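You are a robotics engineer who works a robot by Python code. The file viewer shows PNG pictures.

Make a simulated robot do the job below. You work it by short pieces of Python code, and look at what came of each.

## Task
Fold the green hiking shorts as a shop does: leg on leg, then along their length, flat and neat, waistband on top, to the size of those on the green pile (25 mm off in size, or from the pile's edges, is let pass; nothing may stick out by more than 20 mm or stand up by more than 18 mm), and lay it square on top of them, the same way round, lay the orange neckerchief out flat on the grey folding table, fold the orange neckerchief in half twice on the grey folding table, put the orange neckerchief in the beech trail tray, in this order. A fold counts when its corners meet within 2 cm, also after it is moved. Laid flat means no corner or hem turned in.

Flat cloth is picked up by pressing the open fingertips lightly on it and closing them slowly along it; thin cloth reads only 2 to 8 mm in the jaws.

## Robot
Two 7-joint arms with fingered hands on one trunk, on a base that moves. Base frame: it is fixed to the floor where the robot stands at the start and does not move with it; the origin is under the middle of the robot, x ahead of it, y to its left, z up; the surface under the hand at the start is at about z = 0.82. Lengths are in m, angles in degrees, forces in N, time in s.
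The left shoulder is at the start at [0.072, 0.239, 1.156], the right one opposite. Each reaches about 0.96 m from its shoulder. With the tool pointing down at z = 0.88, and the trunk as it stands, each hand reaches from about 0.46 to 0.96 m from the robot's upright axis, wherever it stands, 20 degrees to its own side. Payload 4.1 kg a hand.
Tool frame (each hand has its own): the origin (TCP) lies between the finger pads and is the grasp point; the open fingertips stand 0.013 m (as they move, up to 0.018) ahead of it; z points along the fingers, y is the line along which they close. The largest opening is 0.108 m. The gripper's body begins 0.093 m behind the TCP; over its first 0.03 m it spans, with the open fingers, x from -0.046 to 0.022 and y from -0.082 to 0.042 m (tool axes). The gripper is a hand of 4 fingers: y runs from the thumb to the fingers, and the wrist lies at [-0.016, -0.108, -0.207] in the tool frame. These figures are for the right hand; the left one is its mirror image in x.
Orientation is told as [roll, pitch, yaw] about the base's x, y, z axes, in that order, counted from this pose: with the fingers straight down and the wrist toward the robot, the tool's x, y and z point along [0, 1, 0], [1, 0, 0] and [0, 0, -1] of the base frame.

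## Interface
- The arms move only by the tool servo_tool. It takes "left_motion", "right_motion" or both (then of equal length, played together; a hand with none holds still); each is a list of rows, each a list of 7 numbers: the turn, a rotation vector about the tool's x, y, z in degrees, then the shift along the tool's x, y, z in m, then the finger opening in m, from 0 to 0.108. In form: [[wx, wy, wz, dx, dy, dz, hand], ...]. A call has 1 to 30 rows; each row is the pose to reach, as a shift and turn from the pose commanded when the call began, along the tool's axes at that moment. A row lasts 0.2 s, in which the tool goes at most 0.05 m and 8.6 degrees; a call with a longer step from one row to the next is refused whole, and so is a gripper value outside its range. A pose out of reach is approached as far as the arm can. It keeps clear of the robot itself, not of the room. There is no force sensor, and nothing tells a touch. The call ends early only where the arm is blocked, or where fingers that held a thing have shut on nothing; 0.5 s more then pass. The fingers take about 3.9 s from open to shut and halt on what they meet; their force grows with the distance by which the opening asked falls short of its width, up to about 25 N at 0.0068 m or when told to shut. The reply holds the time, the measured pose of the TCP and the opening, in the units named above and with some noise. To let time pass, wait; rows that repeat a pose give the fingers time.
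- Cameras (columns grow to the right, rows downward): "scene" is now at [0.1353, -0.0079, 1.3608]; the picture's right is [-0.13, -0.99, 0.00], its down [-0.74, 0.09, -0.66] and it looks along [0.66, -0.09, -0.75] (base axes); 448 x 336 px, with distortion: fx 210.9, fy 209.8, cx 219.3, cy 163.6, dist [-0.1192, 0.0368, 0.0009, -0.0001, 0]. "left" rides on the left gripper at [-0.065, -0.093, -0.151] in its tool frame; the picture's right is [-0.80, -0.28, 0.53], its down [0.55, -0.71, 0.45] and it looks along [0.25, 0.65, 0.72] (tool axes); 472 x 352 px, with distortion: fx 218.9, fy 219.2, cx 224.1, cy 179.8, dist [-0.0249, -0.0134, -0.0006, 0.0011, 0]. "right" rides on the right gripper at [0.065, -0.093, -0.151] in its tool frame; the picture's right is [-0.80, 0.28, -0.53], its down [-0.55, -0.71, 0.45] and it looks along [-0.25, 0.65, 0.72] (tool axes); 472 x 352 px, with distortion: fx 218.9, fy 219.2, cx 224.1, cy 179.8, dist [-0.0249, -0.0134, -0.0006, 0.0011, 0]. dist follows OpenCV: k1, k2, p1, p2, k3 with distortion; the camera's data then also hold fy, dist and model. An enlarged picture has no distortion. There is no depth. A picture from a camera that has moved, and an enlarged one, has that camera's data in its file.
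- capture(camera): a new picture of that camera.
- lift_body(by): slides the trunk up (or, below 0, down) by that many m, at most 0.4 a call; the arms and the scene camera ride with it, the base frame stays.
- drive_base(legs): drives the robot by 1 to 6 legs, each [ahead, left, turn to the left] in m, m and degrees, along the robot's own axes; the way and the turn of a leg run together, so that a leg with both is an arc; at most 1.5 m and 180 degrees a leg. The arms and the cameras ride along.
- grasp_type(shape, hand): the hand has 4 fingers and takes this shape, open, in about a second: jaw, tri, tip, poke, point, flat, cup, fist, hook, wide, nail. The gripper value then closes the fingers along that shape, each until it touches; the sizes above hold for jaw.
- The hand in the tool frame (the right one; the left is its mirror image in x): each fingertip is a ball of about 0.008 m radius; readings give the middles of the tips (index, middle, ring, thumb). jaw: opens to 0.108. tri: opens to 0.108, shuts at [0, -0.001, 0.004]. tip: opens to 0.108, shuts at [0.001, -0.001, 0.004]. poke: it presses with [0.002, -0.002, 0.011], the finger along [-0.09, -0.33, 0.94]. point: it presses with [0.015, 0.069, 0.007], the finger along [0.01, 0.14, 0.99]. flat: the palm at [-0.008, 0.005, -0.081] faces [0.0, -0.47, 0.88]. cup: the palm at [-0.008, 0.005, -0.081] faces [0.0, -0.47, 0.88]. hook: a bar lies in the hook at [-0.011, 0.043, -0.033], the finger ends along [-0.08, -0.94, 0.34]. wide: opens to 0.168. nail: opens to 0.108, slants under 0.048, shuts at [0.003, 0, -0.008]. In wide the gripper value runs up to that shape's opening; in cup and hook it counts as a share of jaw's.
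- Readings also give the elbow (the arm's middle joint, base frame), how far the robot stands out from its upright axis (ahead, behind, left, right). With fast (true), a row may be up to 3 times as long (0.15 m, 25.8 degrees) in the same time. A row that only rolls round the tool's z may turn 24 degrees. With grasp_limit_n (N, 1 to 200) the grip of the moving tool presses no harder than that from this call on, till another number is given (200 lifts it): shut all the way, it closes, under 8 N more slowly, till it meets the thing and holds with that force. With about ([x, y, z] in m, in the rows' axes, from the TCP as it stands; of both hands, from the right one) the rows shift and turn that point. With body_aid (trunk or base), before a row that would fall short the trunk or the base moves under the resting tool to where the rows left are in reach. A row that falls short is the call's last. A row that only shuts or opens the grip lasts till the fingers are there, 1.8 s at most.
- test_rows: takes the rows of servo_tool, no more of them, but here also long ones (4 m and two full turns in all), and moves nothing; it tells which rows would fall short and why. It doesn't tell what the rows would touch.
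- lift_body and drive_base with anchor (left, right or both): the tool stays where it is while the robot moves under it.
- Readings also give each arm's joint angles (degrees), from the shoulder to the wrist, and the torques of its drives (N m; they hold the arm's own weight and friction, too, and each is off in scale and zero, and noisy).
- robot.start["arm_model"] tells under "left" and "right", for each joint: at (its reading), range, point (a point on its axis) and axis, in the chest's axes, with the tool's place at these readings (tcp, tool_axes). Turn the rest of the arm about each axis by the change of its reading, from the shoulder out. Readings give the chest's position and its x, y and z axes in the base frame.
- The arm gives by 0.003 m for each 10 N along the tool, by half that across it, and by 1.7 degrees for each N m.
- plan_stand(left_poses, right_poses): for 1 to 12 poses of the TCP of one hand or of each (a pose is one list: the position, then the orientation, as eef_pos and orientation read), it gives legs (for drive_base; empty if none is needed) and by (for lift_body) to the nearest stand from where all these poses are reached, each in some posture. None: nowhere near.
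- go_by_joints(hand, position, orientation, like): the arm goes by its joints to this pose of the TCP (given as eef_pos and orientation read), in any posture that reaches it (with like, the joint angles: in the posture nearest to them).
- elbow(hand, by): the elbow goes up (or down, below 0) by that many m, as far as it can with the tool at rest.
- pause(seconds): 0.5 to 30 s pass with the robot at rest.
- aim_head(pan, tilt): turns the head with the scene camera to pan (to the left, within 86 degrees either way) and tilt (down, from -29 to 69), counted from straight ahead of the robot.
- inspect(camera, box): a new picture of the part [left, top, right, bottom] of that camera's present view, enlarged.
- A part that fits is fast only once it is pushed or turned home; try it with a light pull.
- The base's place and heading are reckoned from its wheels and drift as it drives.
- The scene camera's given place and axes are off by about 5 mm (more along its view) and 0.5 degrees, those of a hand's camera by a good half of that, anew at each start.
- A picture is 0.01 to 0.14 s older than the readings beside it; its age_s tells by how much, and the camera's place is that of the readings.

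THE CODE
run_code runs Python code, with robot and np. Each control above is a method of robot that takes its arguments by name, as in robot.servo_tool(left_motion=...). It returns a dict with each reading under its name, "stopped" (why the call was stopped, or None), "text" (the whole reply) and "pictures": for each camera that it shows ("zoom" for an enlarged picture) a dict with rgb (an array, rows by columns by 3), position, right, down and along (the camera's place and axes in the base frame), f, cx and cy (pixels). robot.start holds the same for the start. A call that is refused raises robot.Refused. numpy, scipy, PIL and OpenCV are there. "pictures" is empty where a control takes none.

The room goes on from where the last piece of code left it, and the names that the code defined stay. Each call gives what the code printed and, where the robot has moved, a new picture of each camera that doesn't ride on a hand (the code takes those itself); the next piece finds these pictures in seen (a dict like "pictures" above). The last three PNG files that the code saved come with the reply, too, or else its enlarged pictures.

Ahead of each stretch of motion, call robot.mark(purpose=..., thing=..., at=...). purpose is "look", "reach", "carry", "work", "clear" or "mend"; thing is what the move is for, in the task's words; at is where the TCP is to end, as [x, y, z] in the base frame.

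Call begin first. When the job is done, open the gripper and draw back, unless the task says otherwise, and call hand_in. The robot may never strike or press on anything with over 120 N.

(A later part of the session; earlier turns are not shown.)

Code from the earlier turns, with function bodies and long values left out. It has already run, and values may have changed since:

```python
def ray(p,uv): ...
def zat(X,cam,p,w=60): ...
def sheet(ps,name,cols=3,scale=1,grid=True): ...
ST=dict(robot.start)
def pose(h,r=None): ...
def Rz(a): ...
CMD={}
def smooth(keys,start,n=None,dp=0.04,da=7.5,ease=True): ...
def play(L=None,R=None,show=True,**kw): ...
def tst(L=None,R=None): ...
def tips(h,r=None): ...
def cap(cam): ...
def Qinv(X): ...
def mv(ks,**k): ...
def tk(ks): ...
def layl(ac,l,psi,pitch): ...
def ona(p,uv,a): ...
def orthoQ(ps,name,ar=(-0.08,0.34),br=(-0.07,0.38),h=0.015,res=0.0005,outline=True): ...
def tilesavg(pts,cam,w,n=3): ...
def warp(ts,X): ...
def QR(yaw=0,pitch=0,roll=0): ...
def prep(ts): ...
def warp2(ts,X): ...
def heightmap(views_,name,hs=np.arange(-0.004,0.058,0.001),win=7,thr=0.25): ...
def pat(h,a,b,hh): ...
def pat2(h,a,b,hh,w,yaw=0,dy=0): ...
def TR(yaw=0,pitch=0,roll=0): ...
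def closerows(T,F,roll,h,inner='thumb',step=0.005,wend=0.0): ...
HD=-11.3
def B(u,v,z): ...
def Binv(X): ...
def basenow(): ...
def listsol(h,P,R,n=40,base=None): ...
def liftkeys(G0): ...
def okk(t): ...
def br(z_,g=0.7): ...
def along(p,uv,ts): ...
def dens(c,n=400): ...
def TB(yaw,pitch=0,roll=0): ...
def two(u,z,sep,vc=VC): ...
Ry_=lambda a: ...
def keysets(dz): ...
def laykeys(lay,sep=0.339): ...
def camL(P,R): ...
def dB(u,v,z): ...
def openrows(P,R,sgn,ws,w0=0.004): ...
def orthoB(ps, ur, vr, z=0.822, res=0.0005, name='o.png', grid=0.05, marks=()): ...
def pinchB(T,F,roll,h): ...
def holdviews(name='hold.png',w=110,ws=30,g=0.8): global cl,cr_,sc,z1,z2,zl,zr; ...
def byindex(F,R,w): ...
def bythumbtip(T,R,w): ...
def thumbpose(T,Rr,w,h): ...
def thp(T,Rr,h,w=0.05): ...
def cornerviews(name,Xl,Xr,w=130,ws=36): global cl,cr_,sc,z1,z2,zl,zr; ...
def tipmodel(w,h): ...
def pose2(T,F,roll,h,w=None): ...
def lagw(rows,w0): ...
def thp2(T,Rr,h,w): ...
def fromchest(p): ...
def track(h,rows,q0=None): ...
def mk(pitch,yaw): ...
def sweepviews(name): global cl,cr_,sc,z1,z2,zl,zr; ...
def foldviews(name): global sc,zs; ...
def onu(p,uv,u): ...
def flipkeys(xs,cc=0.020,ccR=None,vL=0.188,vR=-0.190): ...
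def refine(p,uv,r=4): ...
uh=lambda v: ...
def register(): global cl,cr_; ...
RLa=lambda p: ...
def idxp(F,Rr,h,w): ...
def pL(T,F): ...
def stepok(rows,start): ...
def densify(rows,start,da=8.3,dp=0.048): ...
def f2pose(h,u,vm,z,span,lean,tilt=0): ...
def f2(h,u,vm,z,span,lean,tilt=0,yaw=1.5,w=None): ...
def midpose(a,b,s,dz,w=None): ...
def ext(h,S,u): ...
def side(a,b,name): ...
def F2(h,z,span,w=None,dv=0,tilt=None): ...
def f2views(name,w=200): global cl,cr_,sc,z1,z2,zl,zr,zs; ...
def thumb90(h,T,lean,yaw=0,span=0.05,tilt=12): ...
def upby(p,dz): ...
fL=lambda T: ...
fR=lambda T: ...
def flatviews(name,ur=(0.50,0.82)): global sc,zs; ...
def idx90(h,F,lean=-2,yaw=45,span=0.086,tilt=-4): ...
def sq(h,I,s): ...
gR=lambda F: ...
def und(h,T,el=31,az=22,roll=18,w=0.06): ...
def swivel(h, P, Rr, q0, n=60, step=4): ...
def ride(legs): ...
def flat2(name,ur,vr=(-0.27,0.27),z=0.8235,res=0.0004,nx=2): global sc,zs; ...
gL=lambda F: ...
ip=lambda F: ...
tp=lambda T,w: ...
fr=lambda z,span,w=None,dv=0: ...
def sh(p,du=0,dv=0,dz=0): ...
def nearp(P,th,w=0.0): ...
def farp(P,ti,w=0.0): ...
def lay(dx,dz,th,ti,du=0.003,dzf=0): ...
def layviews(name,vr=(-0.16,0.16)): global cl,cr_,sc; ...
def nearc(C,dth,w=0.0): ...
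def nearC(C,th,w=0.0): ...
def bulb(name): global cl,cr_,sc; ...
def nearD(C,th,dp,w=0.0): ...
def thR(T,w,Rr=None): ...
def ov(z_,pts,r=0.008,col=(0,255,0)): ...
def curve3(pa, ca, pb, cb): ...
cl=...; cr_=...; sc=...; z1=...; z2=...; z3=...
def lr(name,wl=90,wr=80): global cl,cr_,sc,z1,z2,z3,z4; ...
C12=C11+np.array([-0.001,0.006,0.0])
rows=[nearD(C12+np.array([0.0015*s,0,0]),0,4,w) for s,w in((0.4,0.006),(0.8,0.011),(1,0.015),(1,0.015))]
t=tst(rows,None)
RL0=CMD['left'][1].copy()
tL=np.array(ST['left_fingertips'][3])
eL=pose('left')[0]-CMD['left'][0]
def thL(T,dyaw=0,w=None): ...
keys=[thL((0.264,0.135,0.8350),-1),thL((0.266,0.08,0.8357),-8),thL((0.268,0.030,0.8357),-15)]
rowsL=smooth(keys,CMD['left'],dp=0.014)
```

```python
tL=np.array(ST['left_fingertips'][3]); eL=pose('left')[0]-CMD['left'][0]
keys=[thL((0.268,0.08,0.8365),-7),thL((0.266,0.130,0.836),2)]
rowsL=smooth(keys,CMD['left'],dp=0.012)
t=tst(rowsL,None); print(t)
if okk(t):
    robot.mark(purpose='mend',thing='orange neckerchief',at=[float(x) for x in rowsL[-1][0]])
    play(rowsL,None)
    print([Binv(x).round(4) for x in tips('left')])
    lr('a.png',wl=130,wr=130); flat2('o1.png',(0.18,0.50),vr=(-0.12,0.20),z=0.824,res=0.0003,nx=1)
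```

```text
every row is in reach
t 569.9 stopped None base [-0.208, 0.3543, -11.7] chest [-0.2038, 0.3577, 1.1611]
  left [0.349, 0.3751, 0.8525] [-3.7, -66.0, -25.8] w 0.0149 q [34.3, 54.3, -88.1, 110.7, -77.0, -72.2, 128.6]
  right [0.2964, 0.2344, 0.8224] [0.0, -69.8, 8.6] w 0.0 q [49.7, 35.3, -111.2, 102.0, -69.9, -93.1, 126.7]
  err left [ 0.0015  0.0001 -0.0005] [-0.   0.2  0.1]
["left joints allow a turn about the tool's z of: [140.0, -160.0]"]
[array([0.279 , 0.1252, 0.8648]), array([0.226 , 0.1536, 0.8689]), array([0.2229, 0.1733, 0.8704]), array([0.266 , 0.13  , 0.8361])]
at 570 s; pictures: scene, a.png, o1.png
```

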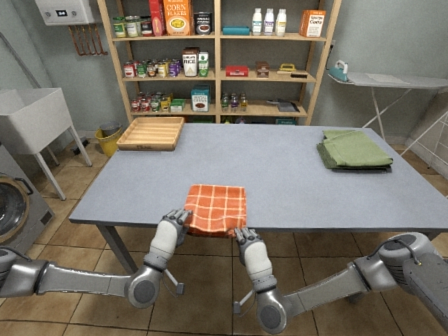

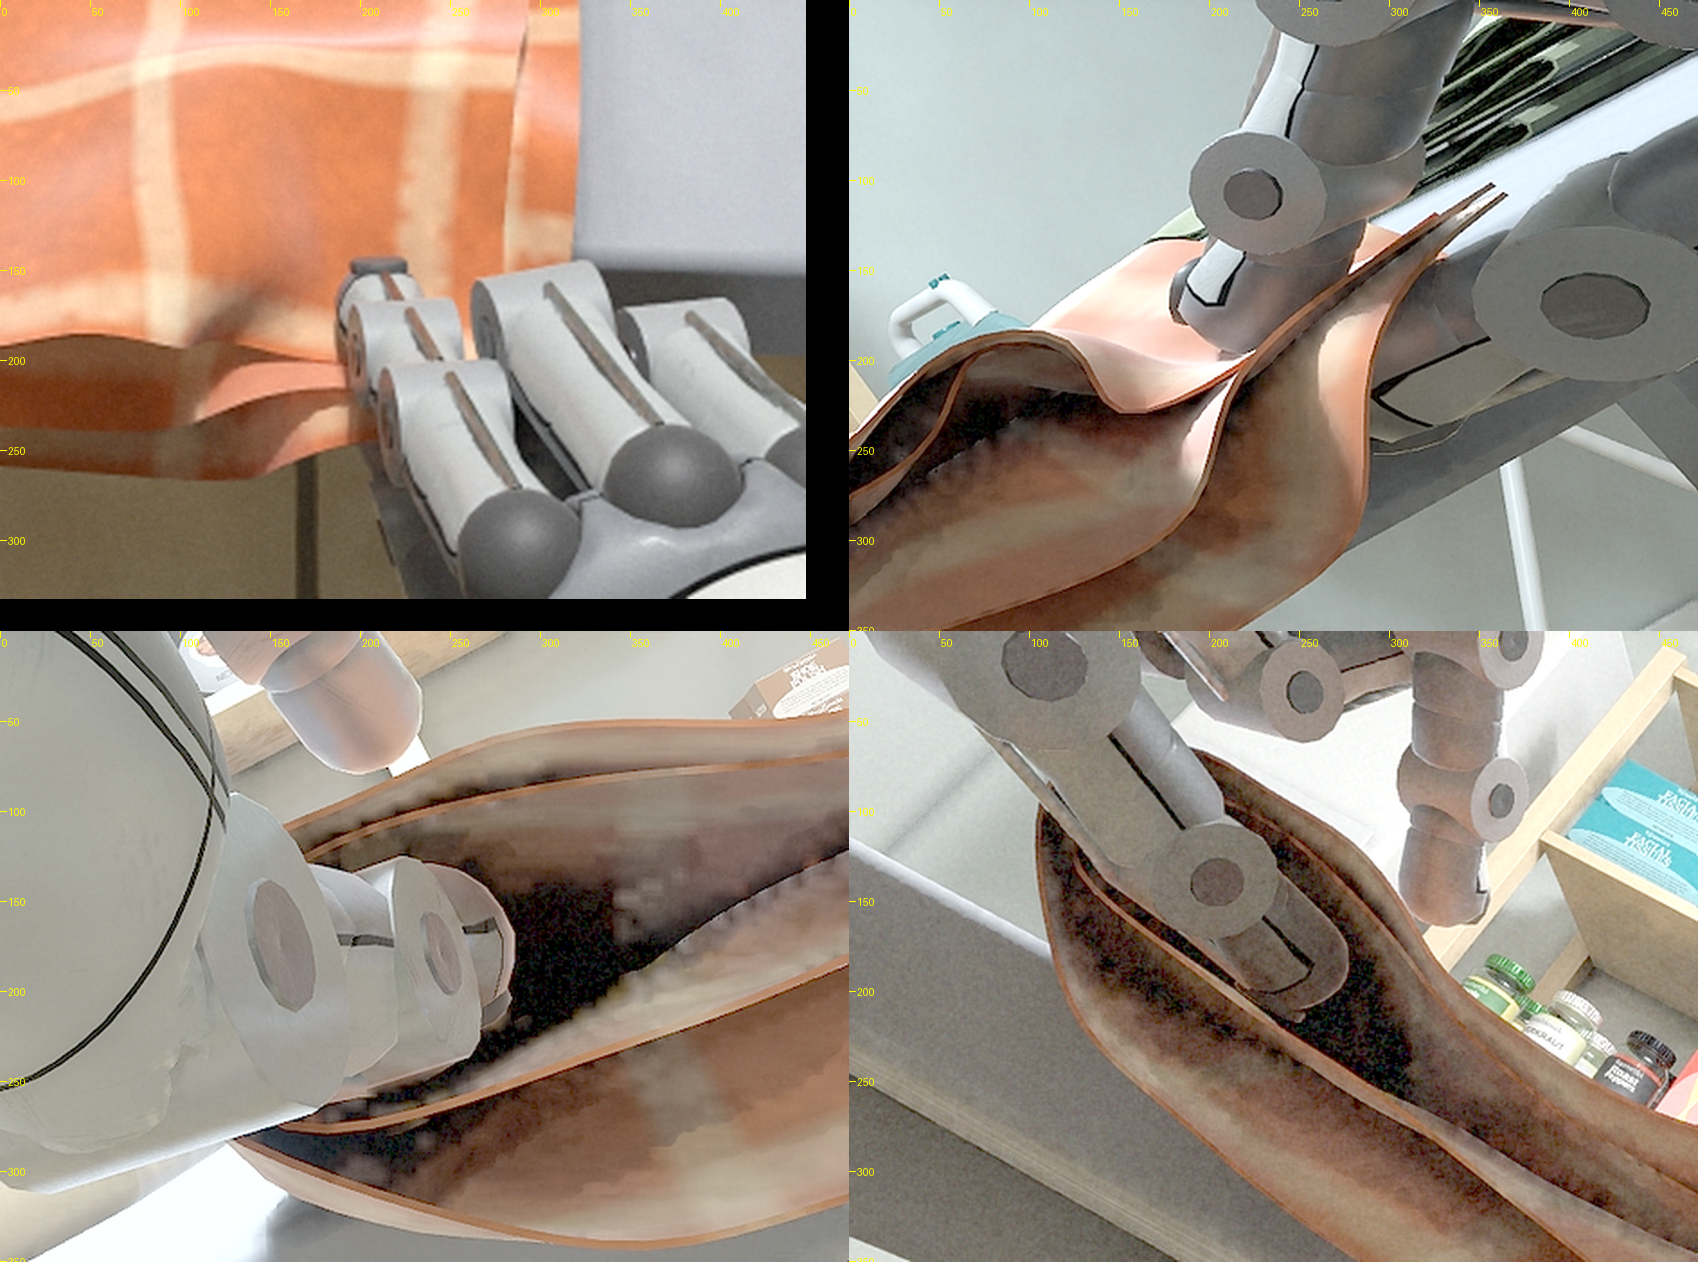

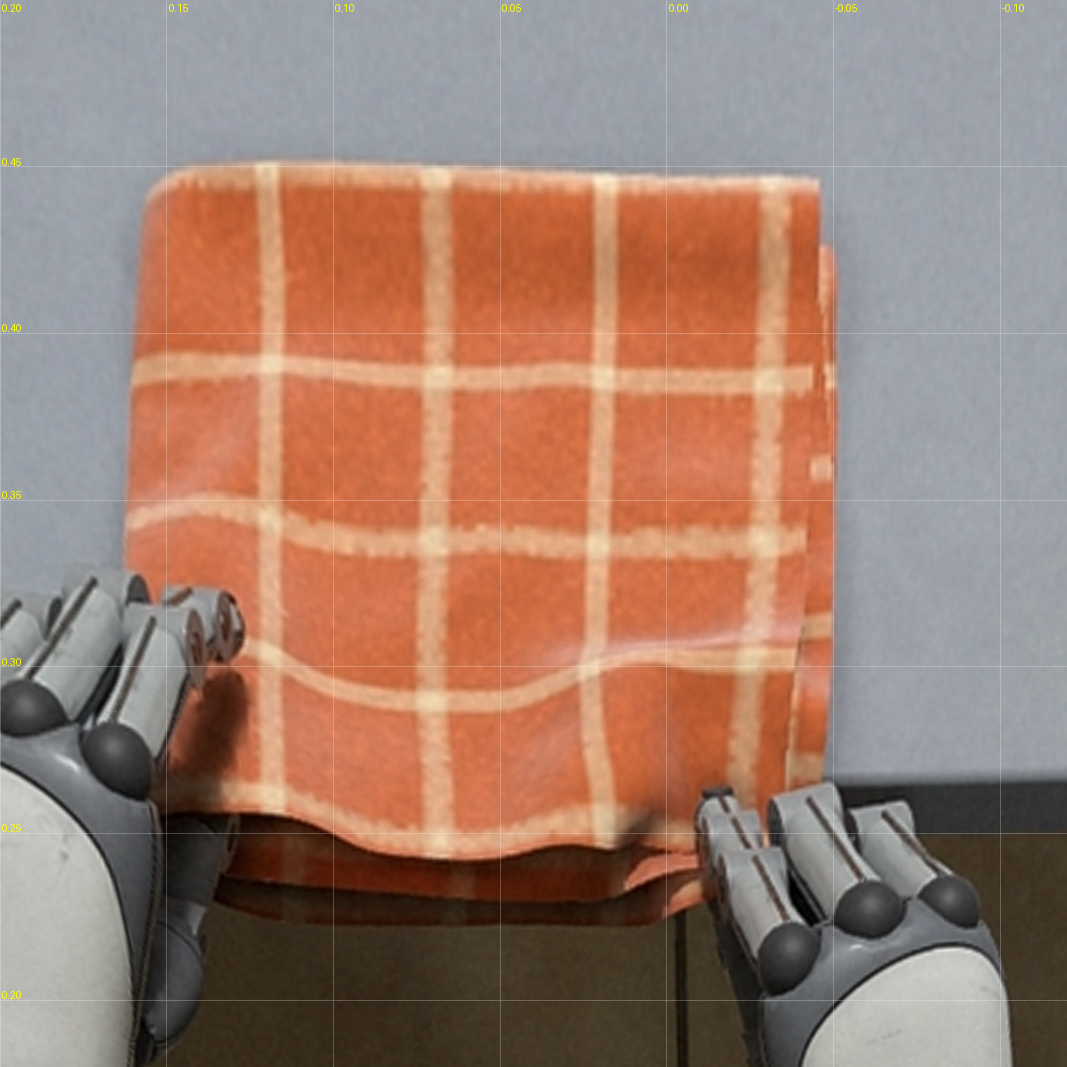

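```python
keys=[thL((0.267,0.146,0.8355),3)]
rowsL=smooth(keys,CMD['left'],dp=0.006)
rowsL+= [rowsL[-1]]
rowsL+=smooth([thL((0.262,0.143,0.8345),3),thL((0.245,0.148,0.832),3),thL((0.215,0.155,0.831),3)],rowsL[-1],dp=0.010)
t=tst(rowsL,None); print(t,len(rowsL))
if okk(t):
    robot.mark(purpose='mend',thing='orange neckerchief',at=[float(x) for x in rowsL[-1][0]])
    play(rowsL,None)
    print([Binv(x).round(4) for x in tips('left')])
    lr('a.png',wl=130,wr=130); flat2('o1.png',(0.18,0.50),vr=(-0.12,0.20),z=0.824,res=0.0003,nx=1)
```

```text
every row is in reach 12
t 572.8 stopped None base [-0.208, 0.3543, -11.7] chest [-0.2041, 0.3579, 1.1609]
  left [0.3042, 0.4084, 0.8472] [-4.1, -66.4, -24.4] w 0.0149 q [29.9, 57.6, -90.6, 114.9, -81.8, -77.0, 128.2]
  right [0.2958, 0.2364, 0.8228] [0.3, -69.9, 8.6] w 0.0 q [49.8, 35.2, -111.2, 102.0, -70.0, -93.0, 126.7]
  err left [ 0.0018 -0.0012 -0.0008] [-0.3 -0.1  0.1]
["left joints allow a turn about the tool's z of: [190.0, -170.0]"]
[array([0.2286, 0.1493, 0.8596]), array([0.175 , 0.1768, 0.8632]), array([0.1716, 0.1964, 0.8646]), array([0.2156, 0.1537, 0.8308])]
at 573 s; pictures: scene, a.png, o1.png
```

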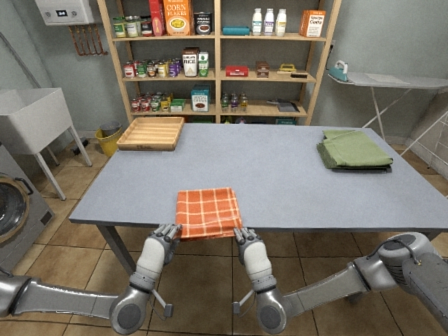

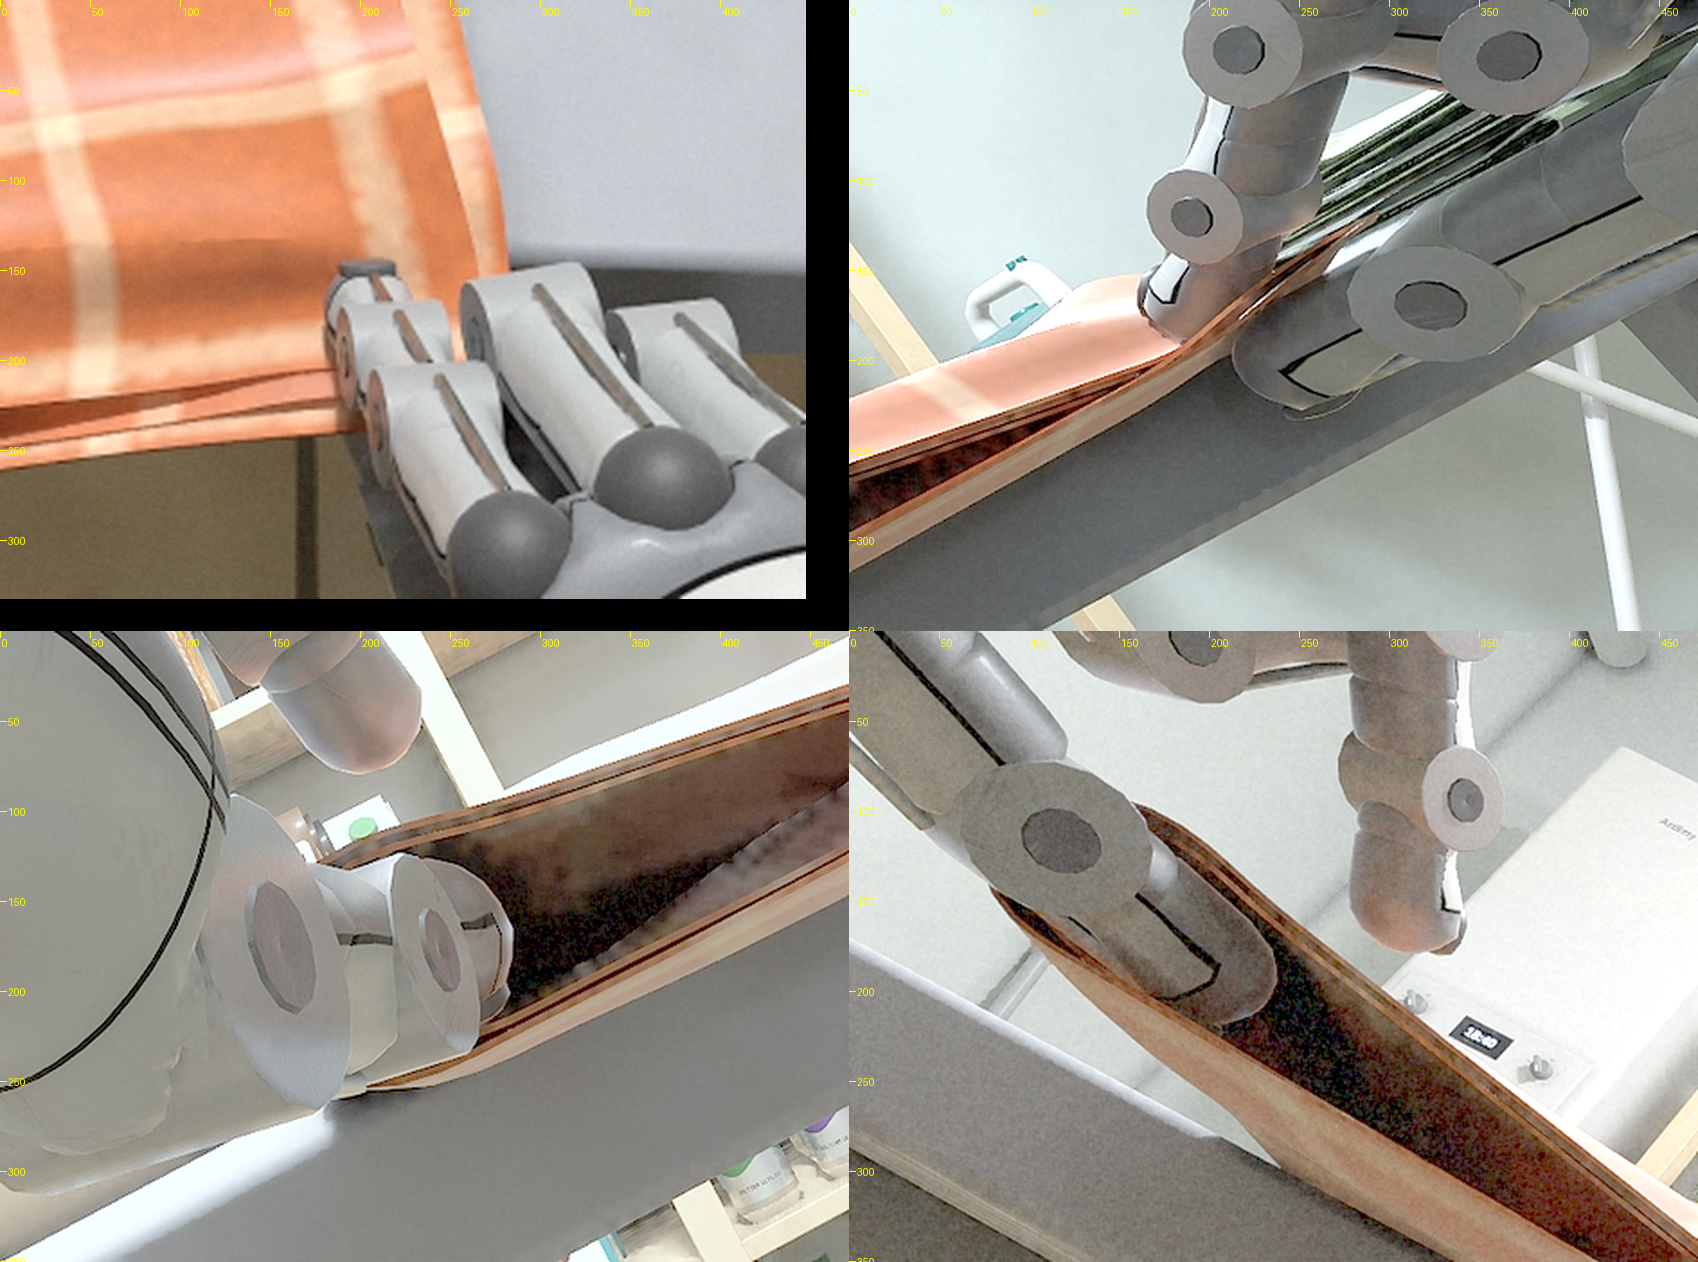

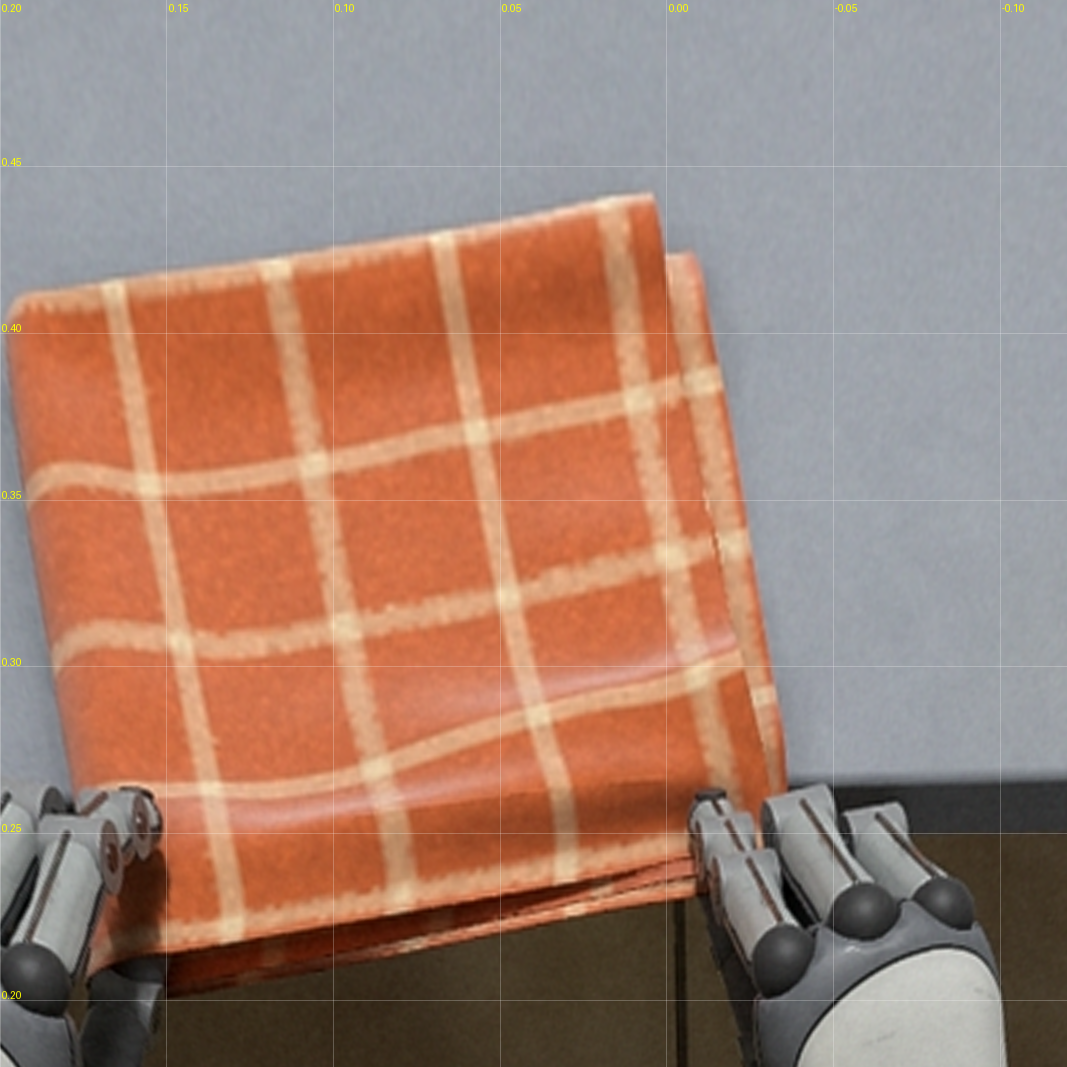

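```python
pv=np.array([0.2486,-0.016])
def arc(a,r,z): return (pv[0]+r*np.sin(np.radians(a)),pv[1]+r*np.cos(np.radians(a)),z)
print(np.degrees(np.arctan2(0.215-pv[0],0.155-pv[1])),np.hypot(0.215-pv[0],0.155-pv[1]))
keys=[thL(arc(-8,0.171,0.834),3),thL(arc(-1,0.1695,0.8365),3),thL(arc(5.5,0.168,0.8365),3)]
rowsL=smooth(keys,CMD['left'],dp=0.008)
t=tst(rowsL,None); print(t,len(rowsL))
if okk(t):
    robot.mark(purpose='mend',thing='orange neckerchief',at=[float(x) for x in rowsL[-1][0]])
    play(rowsL,None)
    print([Binv(x).round(4) for x in tips('left')])
    lr('a.png',wl=130,wr=100); flat2('o1.png',(0.18,0.50),vr=(-0.12,0.20),z=0.824,res=0.0003,nx=1)
```

```text
-11.116497086349094 0.17426979084167168
every row is in reach 8
t 574.9 stopped None base [-0.208, 0.3543, -11.7] chest [-0.2038, 0.3578, 1.1612]
  left [0.3519, 0.3962, 0.8528] [-3.5, -66.4, -25.0] w 0.0145 q [34.1, 56.8, -88.7, 110.9, -77.7, -73.3, 130.6]
  right [0.2964, 0.2345, 0.8224] [0.0, -69.8, 8.6] w 0.0 q [49.7, 35.3, -111.2, 101.9, -69.9, -93.1, 126.7]
  err left [ 0.0015  0.0001 -0.0007] [-0.1 -0.2  0.1]
["left joints allow a turn about the tool's z of: [140.0, -170.0]"]
[array([0.2777, 0.1466, 0.8652]), array([0.2242, 0.1742, 0.8689]), array([0.2207, 0.1937, 0.8703]), array([0.2648, 0.1512, 0.8364])]
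at 575 s; pictures: scene, a.png, o1.png
```

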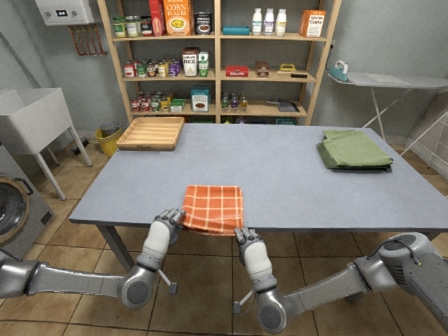

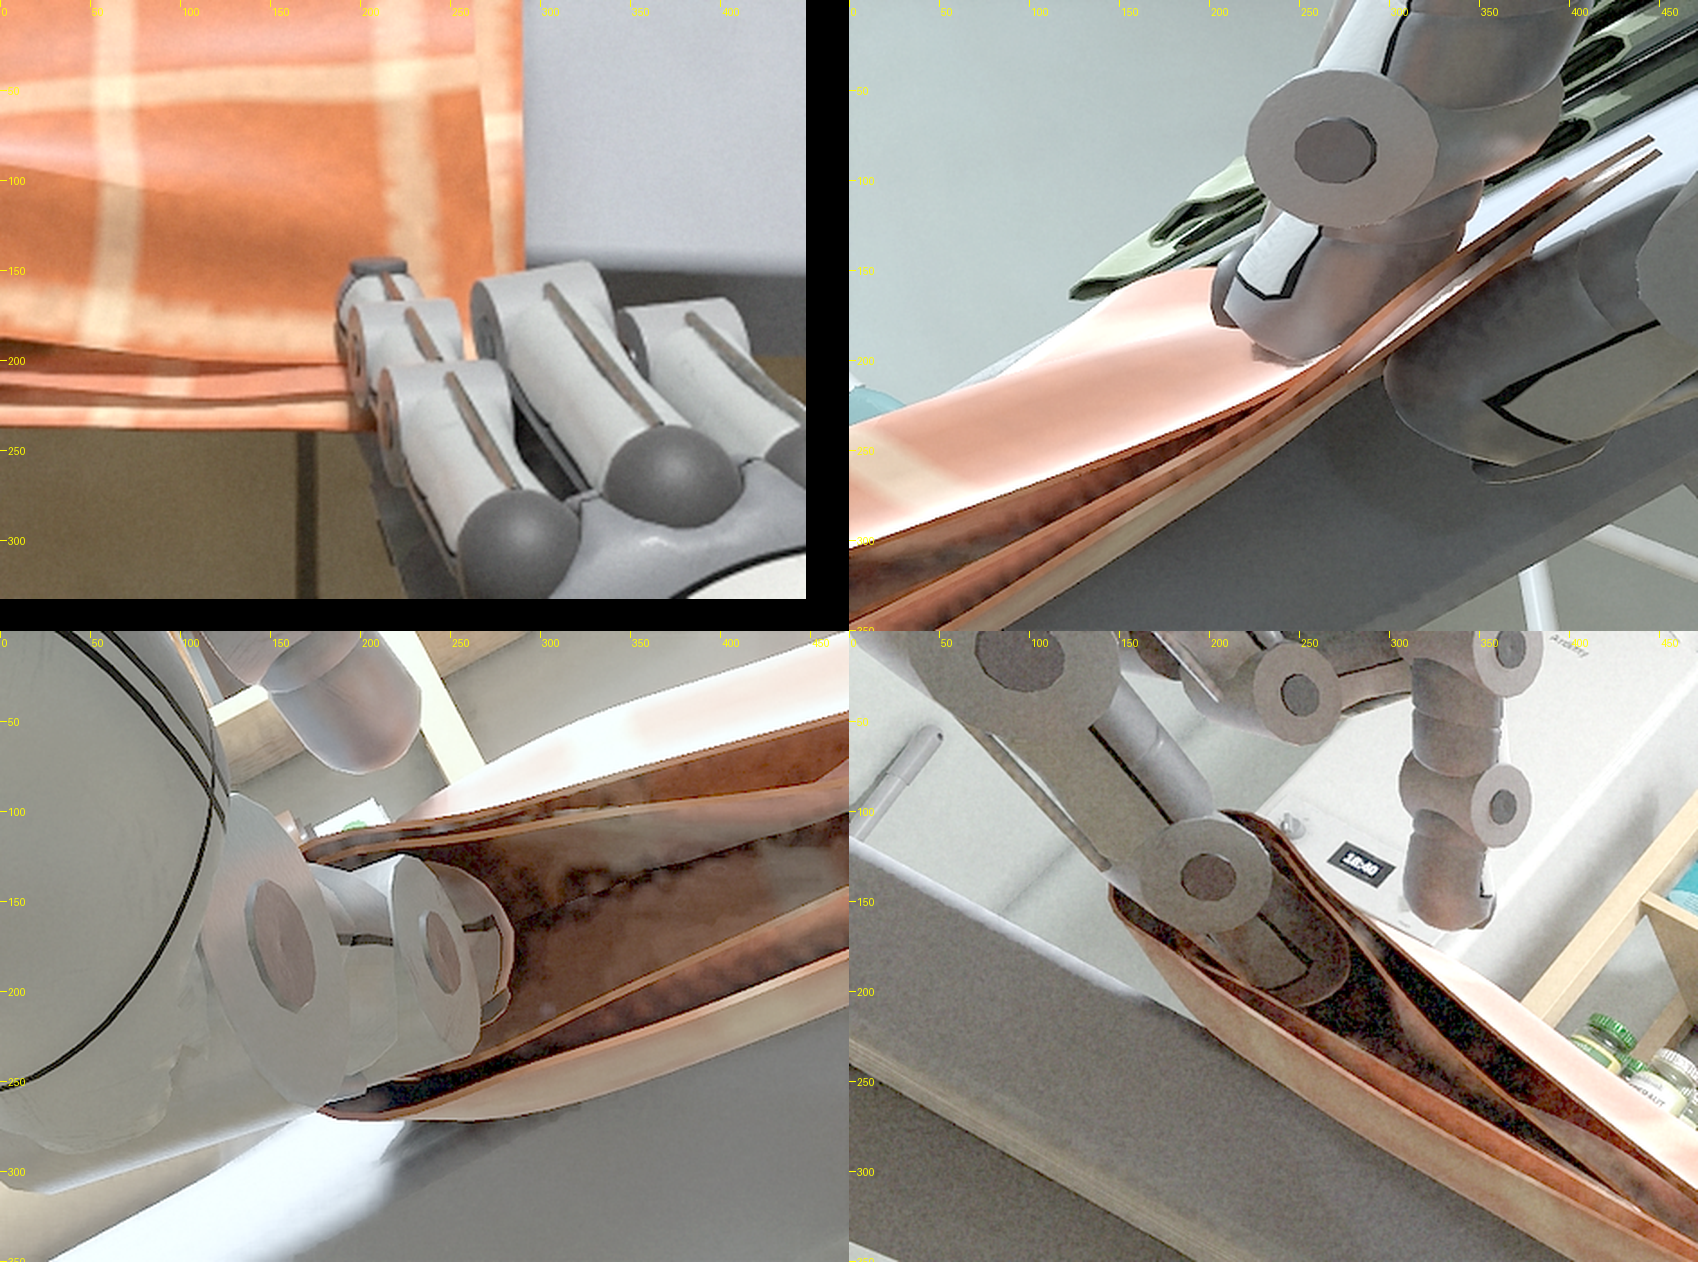

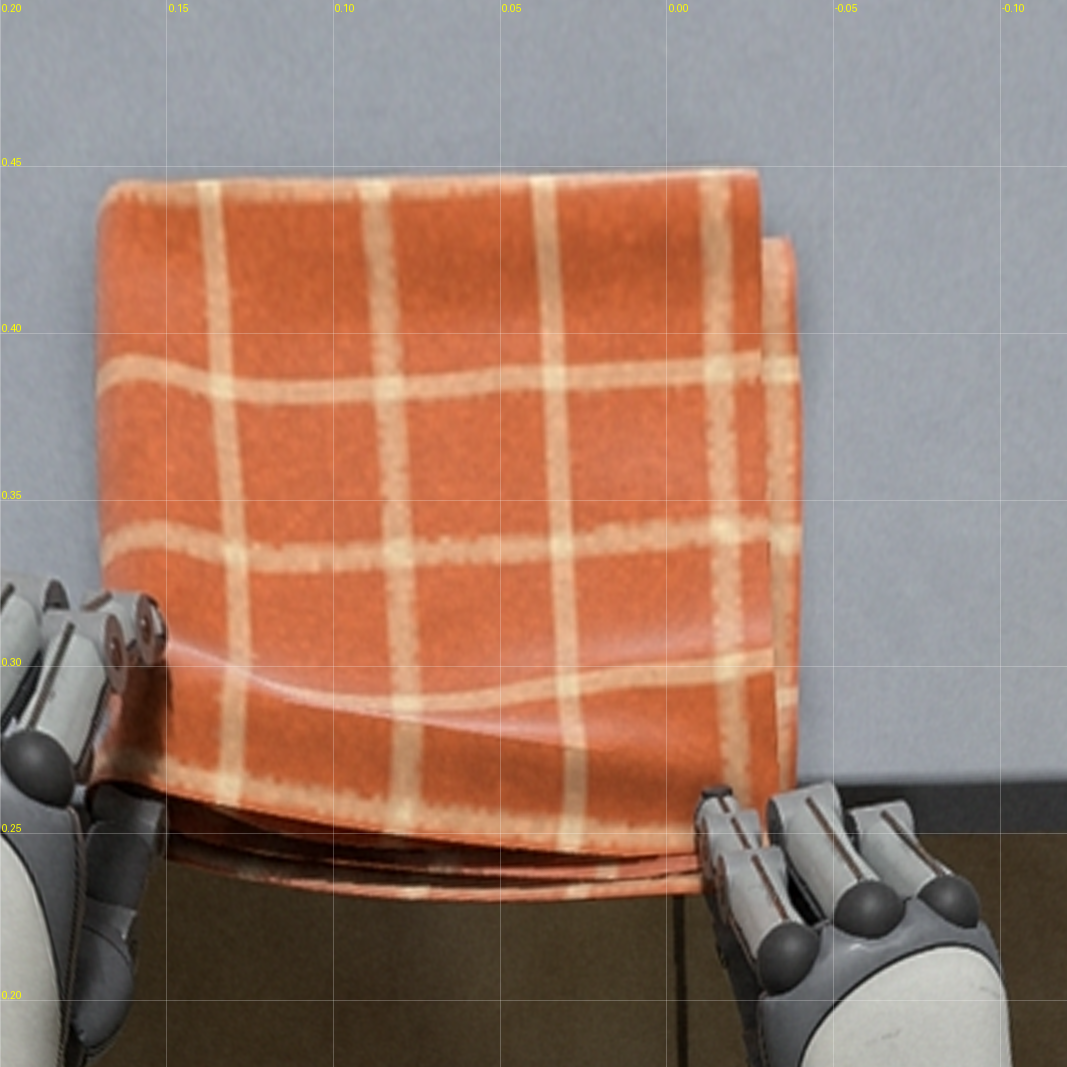

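```python
def onv(p,uv,v):
    d=Rz(-HD)@ray(p,np.array(uv,float)); o=Binv(np.array(p['position'])); return o+d*(v-o[1])/d[1]
zc=zat(B(0.24,-0.034,0.824),'left',cl,w=50)
sheet([br(zc,0.55),br(zat(B(0.29,-0.03,0.825),'scene',sc,w=36),0.6)],'a.png',2,2.0)
for nm,uv,v in (('TR',(397,99),-0.0345),('LR',(380,135),-0.033),('LL',(446,77),-0.039),('TL',(451,84),-0.032)):
    print(nm,onv(z2,uv,v).round(4),onv(z2,uv,v-0.005).round(4))
```

```text
TR [ 0.2445 -0.0345  0.825 ] [ 0.2492 -0.0395  0.8249]
LR [ 0.2498 -0.033   0.8209] [ 0.2546 -0.038   0.8206]
LL [ 0.2403 -0.039   0.8246] [ 0.2447 -0.044   0.8244]
TL [ 0.2344 -0.032   0.8234] [ 0.2388 -0.037   0.8233]
at 575 s; pictures: a.png
```

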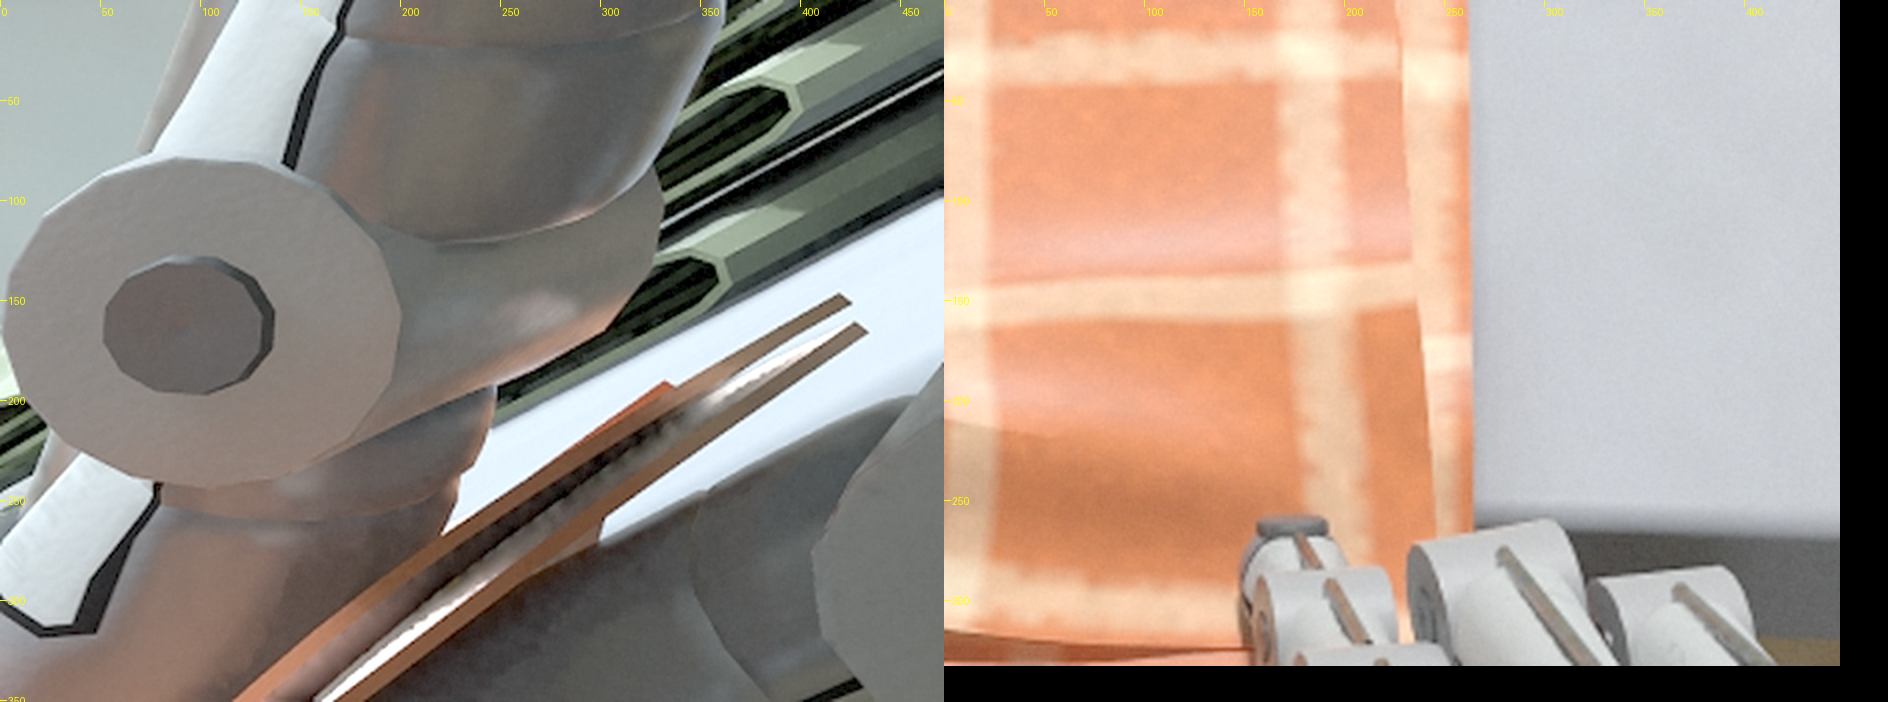

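```python
keys=[thL((0.263,0.142,0.835),3),thL((0.245,0.140,0.8325),3),thL((0.222,0.139,0.831),3),thL((0.210,0.139,0.831),3)]
rowsL=smooth(keys,CMD['left'],dp=0.009)
t=tst(rowsL,None); print(t,len(rowsL))
if okk(t):
    robot.mark(purpose='mend',thing='orange neckerchief',at=[float(x) for x in rowsL[-1][0]])
    play(rowsL,None)
    print([Binv(x).round(4) for x in tips('left')])
    lr('a.png',wl=130,wr=130); flat2('o1.png',(0.18,0.50),vr=(-0.12,0.20),z=0.824,res=0.0003,nx=1)
```

```text
every row is in reach 9
t 577.2 stopped None base [-0.208, 0.3543, -11.7] chest [-0.204, 0.3578, 1.1614]
  left [0.2959, 0.3952, 0.847] [-3.5, -66.4, -25.0] w 0.0158 q [29.5, 55.5, -90.7, 115.3, -81.6, -77.4, 125.4]
  right [0.2964, 0.2345, 0.8224] [0.0, -69.8, 8.6] w 0.0 q [49.7, 35.3, -111.2, 101.9, -69.9, -93.1, 126.7]
  err left [ 0.0015  0.0003 -0.001 ] [-0.1 -0.2  0.1]
["left joints allow a turn about the tool's z of: [180.0, -160.0]"]
[array([0.223 , 0.1346, 0.8594]), array([0.1695, 0.1622, 0.8631]), array([0.166 , 0.1818, 0.8645]), array([0.2101, 0.1392, 0.8306])]
at 577 s; pictures: scene, a.png, o1.png
```

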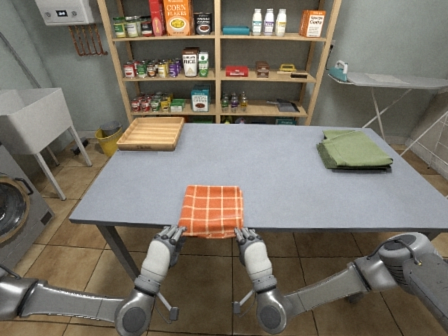

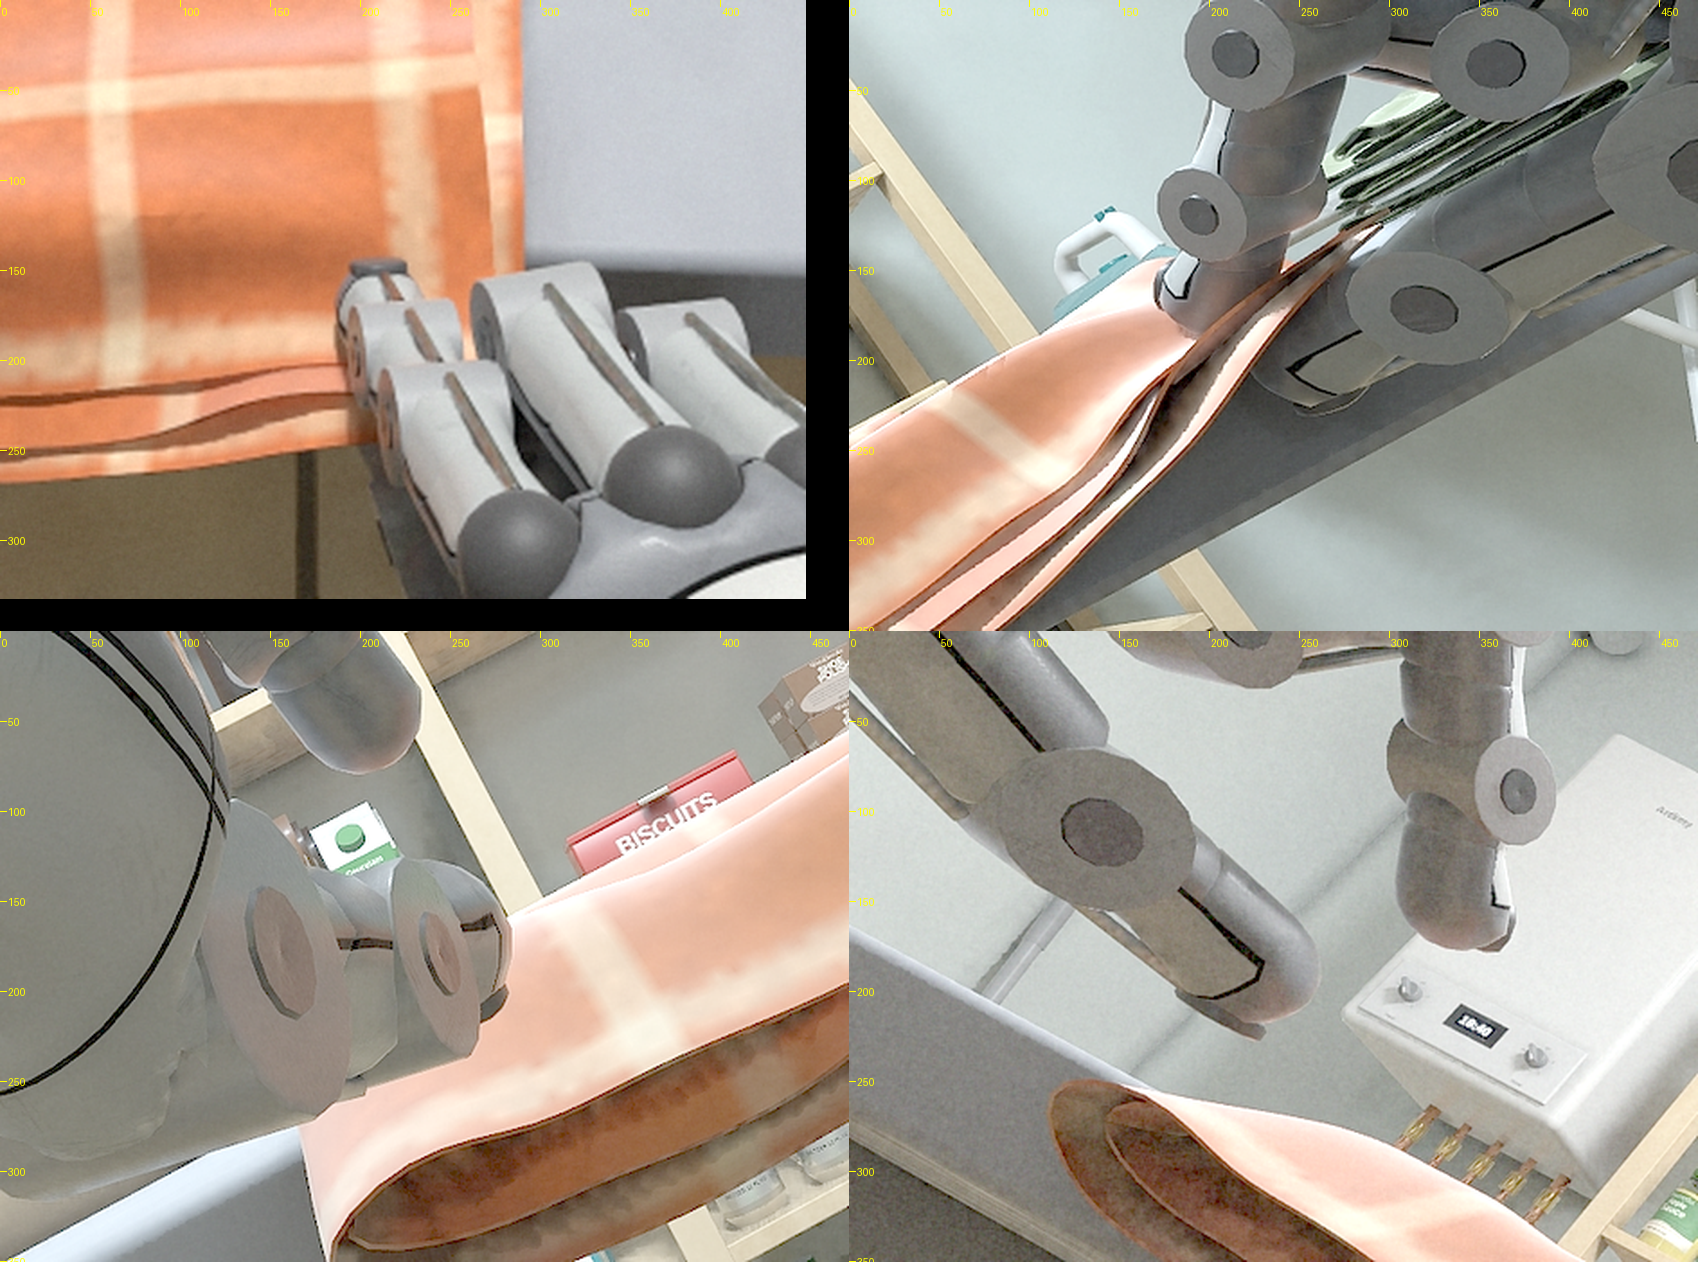

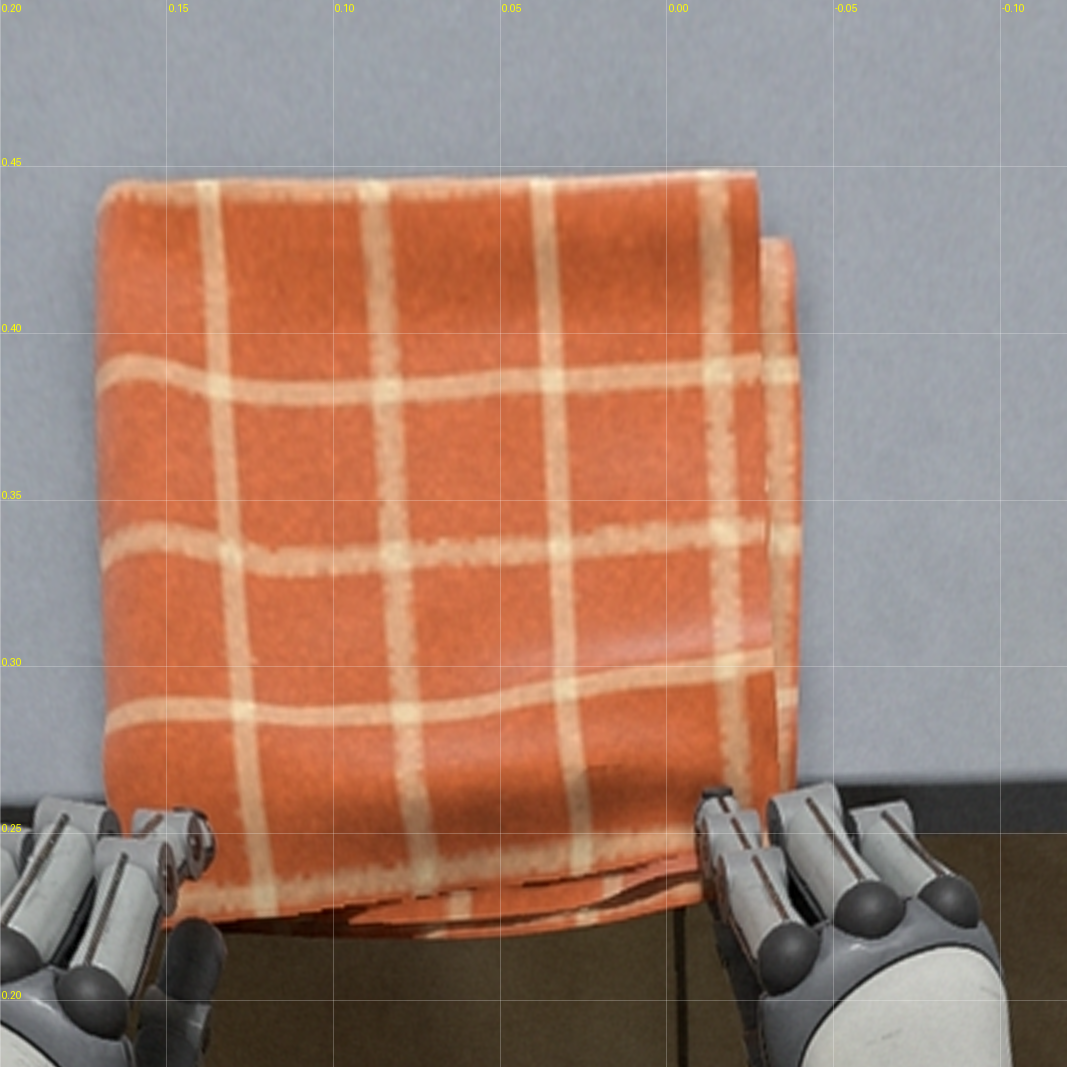

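```python
rows=[]
for w in np.linspace(0.0055,0.044,8):
    s=w/0.044
    rows.append(thR((0.2458+0.001*s,-0.018,0.8158-0.027*max(0,(s-0.15)/0.85)),float(w)))
rows+=smooth([thR((0.225,-0.026,0.786),0.046),thR((0.195,-0.036,0.788),0.046)],rows[-1],dp=0.02)
t=tst(None,rows); print(t,len(rows))
def cornerpics(name,X=None,ws=40,wl=90,wr=110):
    global sc,cl,cr_,z1,z2,z3
    X=B(0.245,-0.03,0.815) if X is None else X
    sc=cap('scene'); cl=cap('left'); cr_=cap('right')
    z1=zat(X,'scene',sc,w=ws); z2=zat(X,'left',cl,w=wl); z3=zat(X,'right',cr_,w=wr)
    sheet([br(z1,0.7),br(z2,0.55),br(z3,0.5),br(cr_,0.7)],name,2,1.8)
if okk(t):
    robot.mark(purpose='clear',thing='orange neckerchief',at=[float(x) for x in rows[-1][0]])
    play(None,rows)
    cornerpics('a.png'); flat2('o1.png',(0.18,0.50),vr=(-0.12,0.20),z=0.824,res=0.0003,nx=1)
```

```text
every row is in reach 12
t 580.1 stopped None base [-0.208, 0.3543, -11.7] chest [-0.2041, 0.3578, 1.1605]
  left [0.2961, 0.3951, 0.847] [-3.5, -66.4, -25.0] w 0.0158 q [29.5, 55.6, -90.6, 115.4, -81.5, -77.3, 125.4]
  right [0.2502, 0.2315, 0.8166] [-0.1, -69.8, 8.7] w 0.0469 q [46.6, 36.0, -113.7, 105.5, -73.9, -96.9, 123.6]
  err right [-0.0007 -0.0001 -0.0009] [-0.1  0.2 -0.1]
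["right joints allow a turn about the tool's z of: [150.0, -200.0]"]
at 580 s; pictures: scene, a.png, o1.png
```

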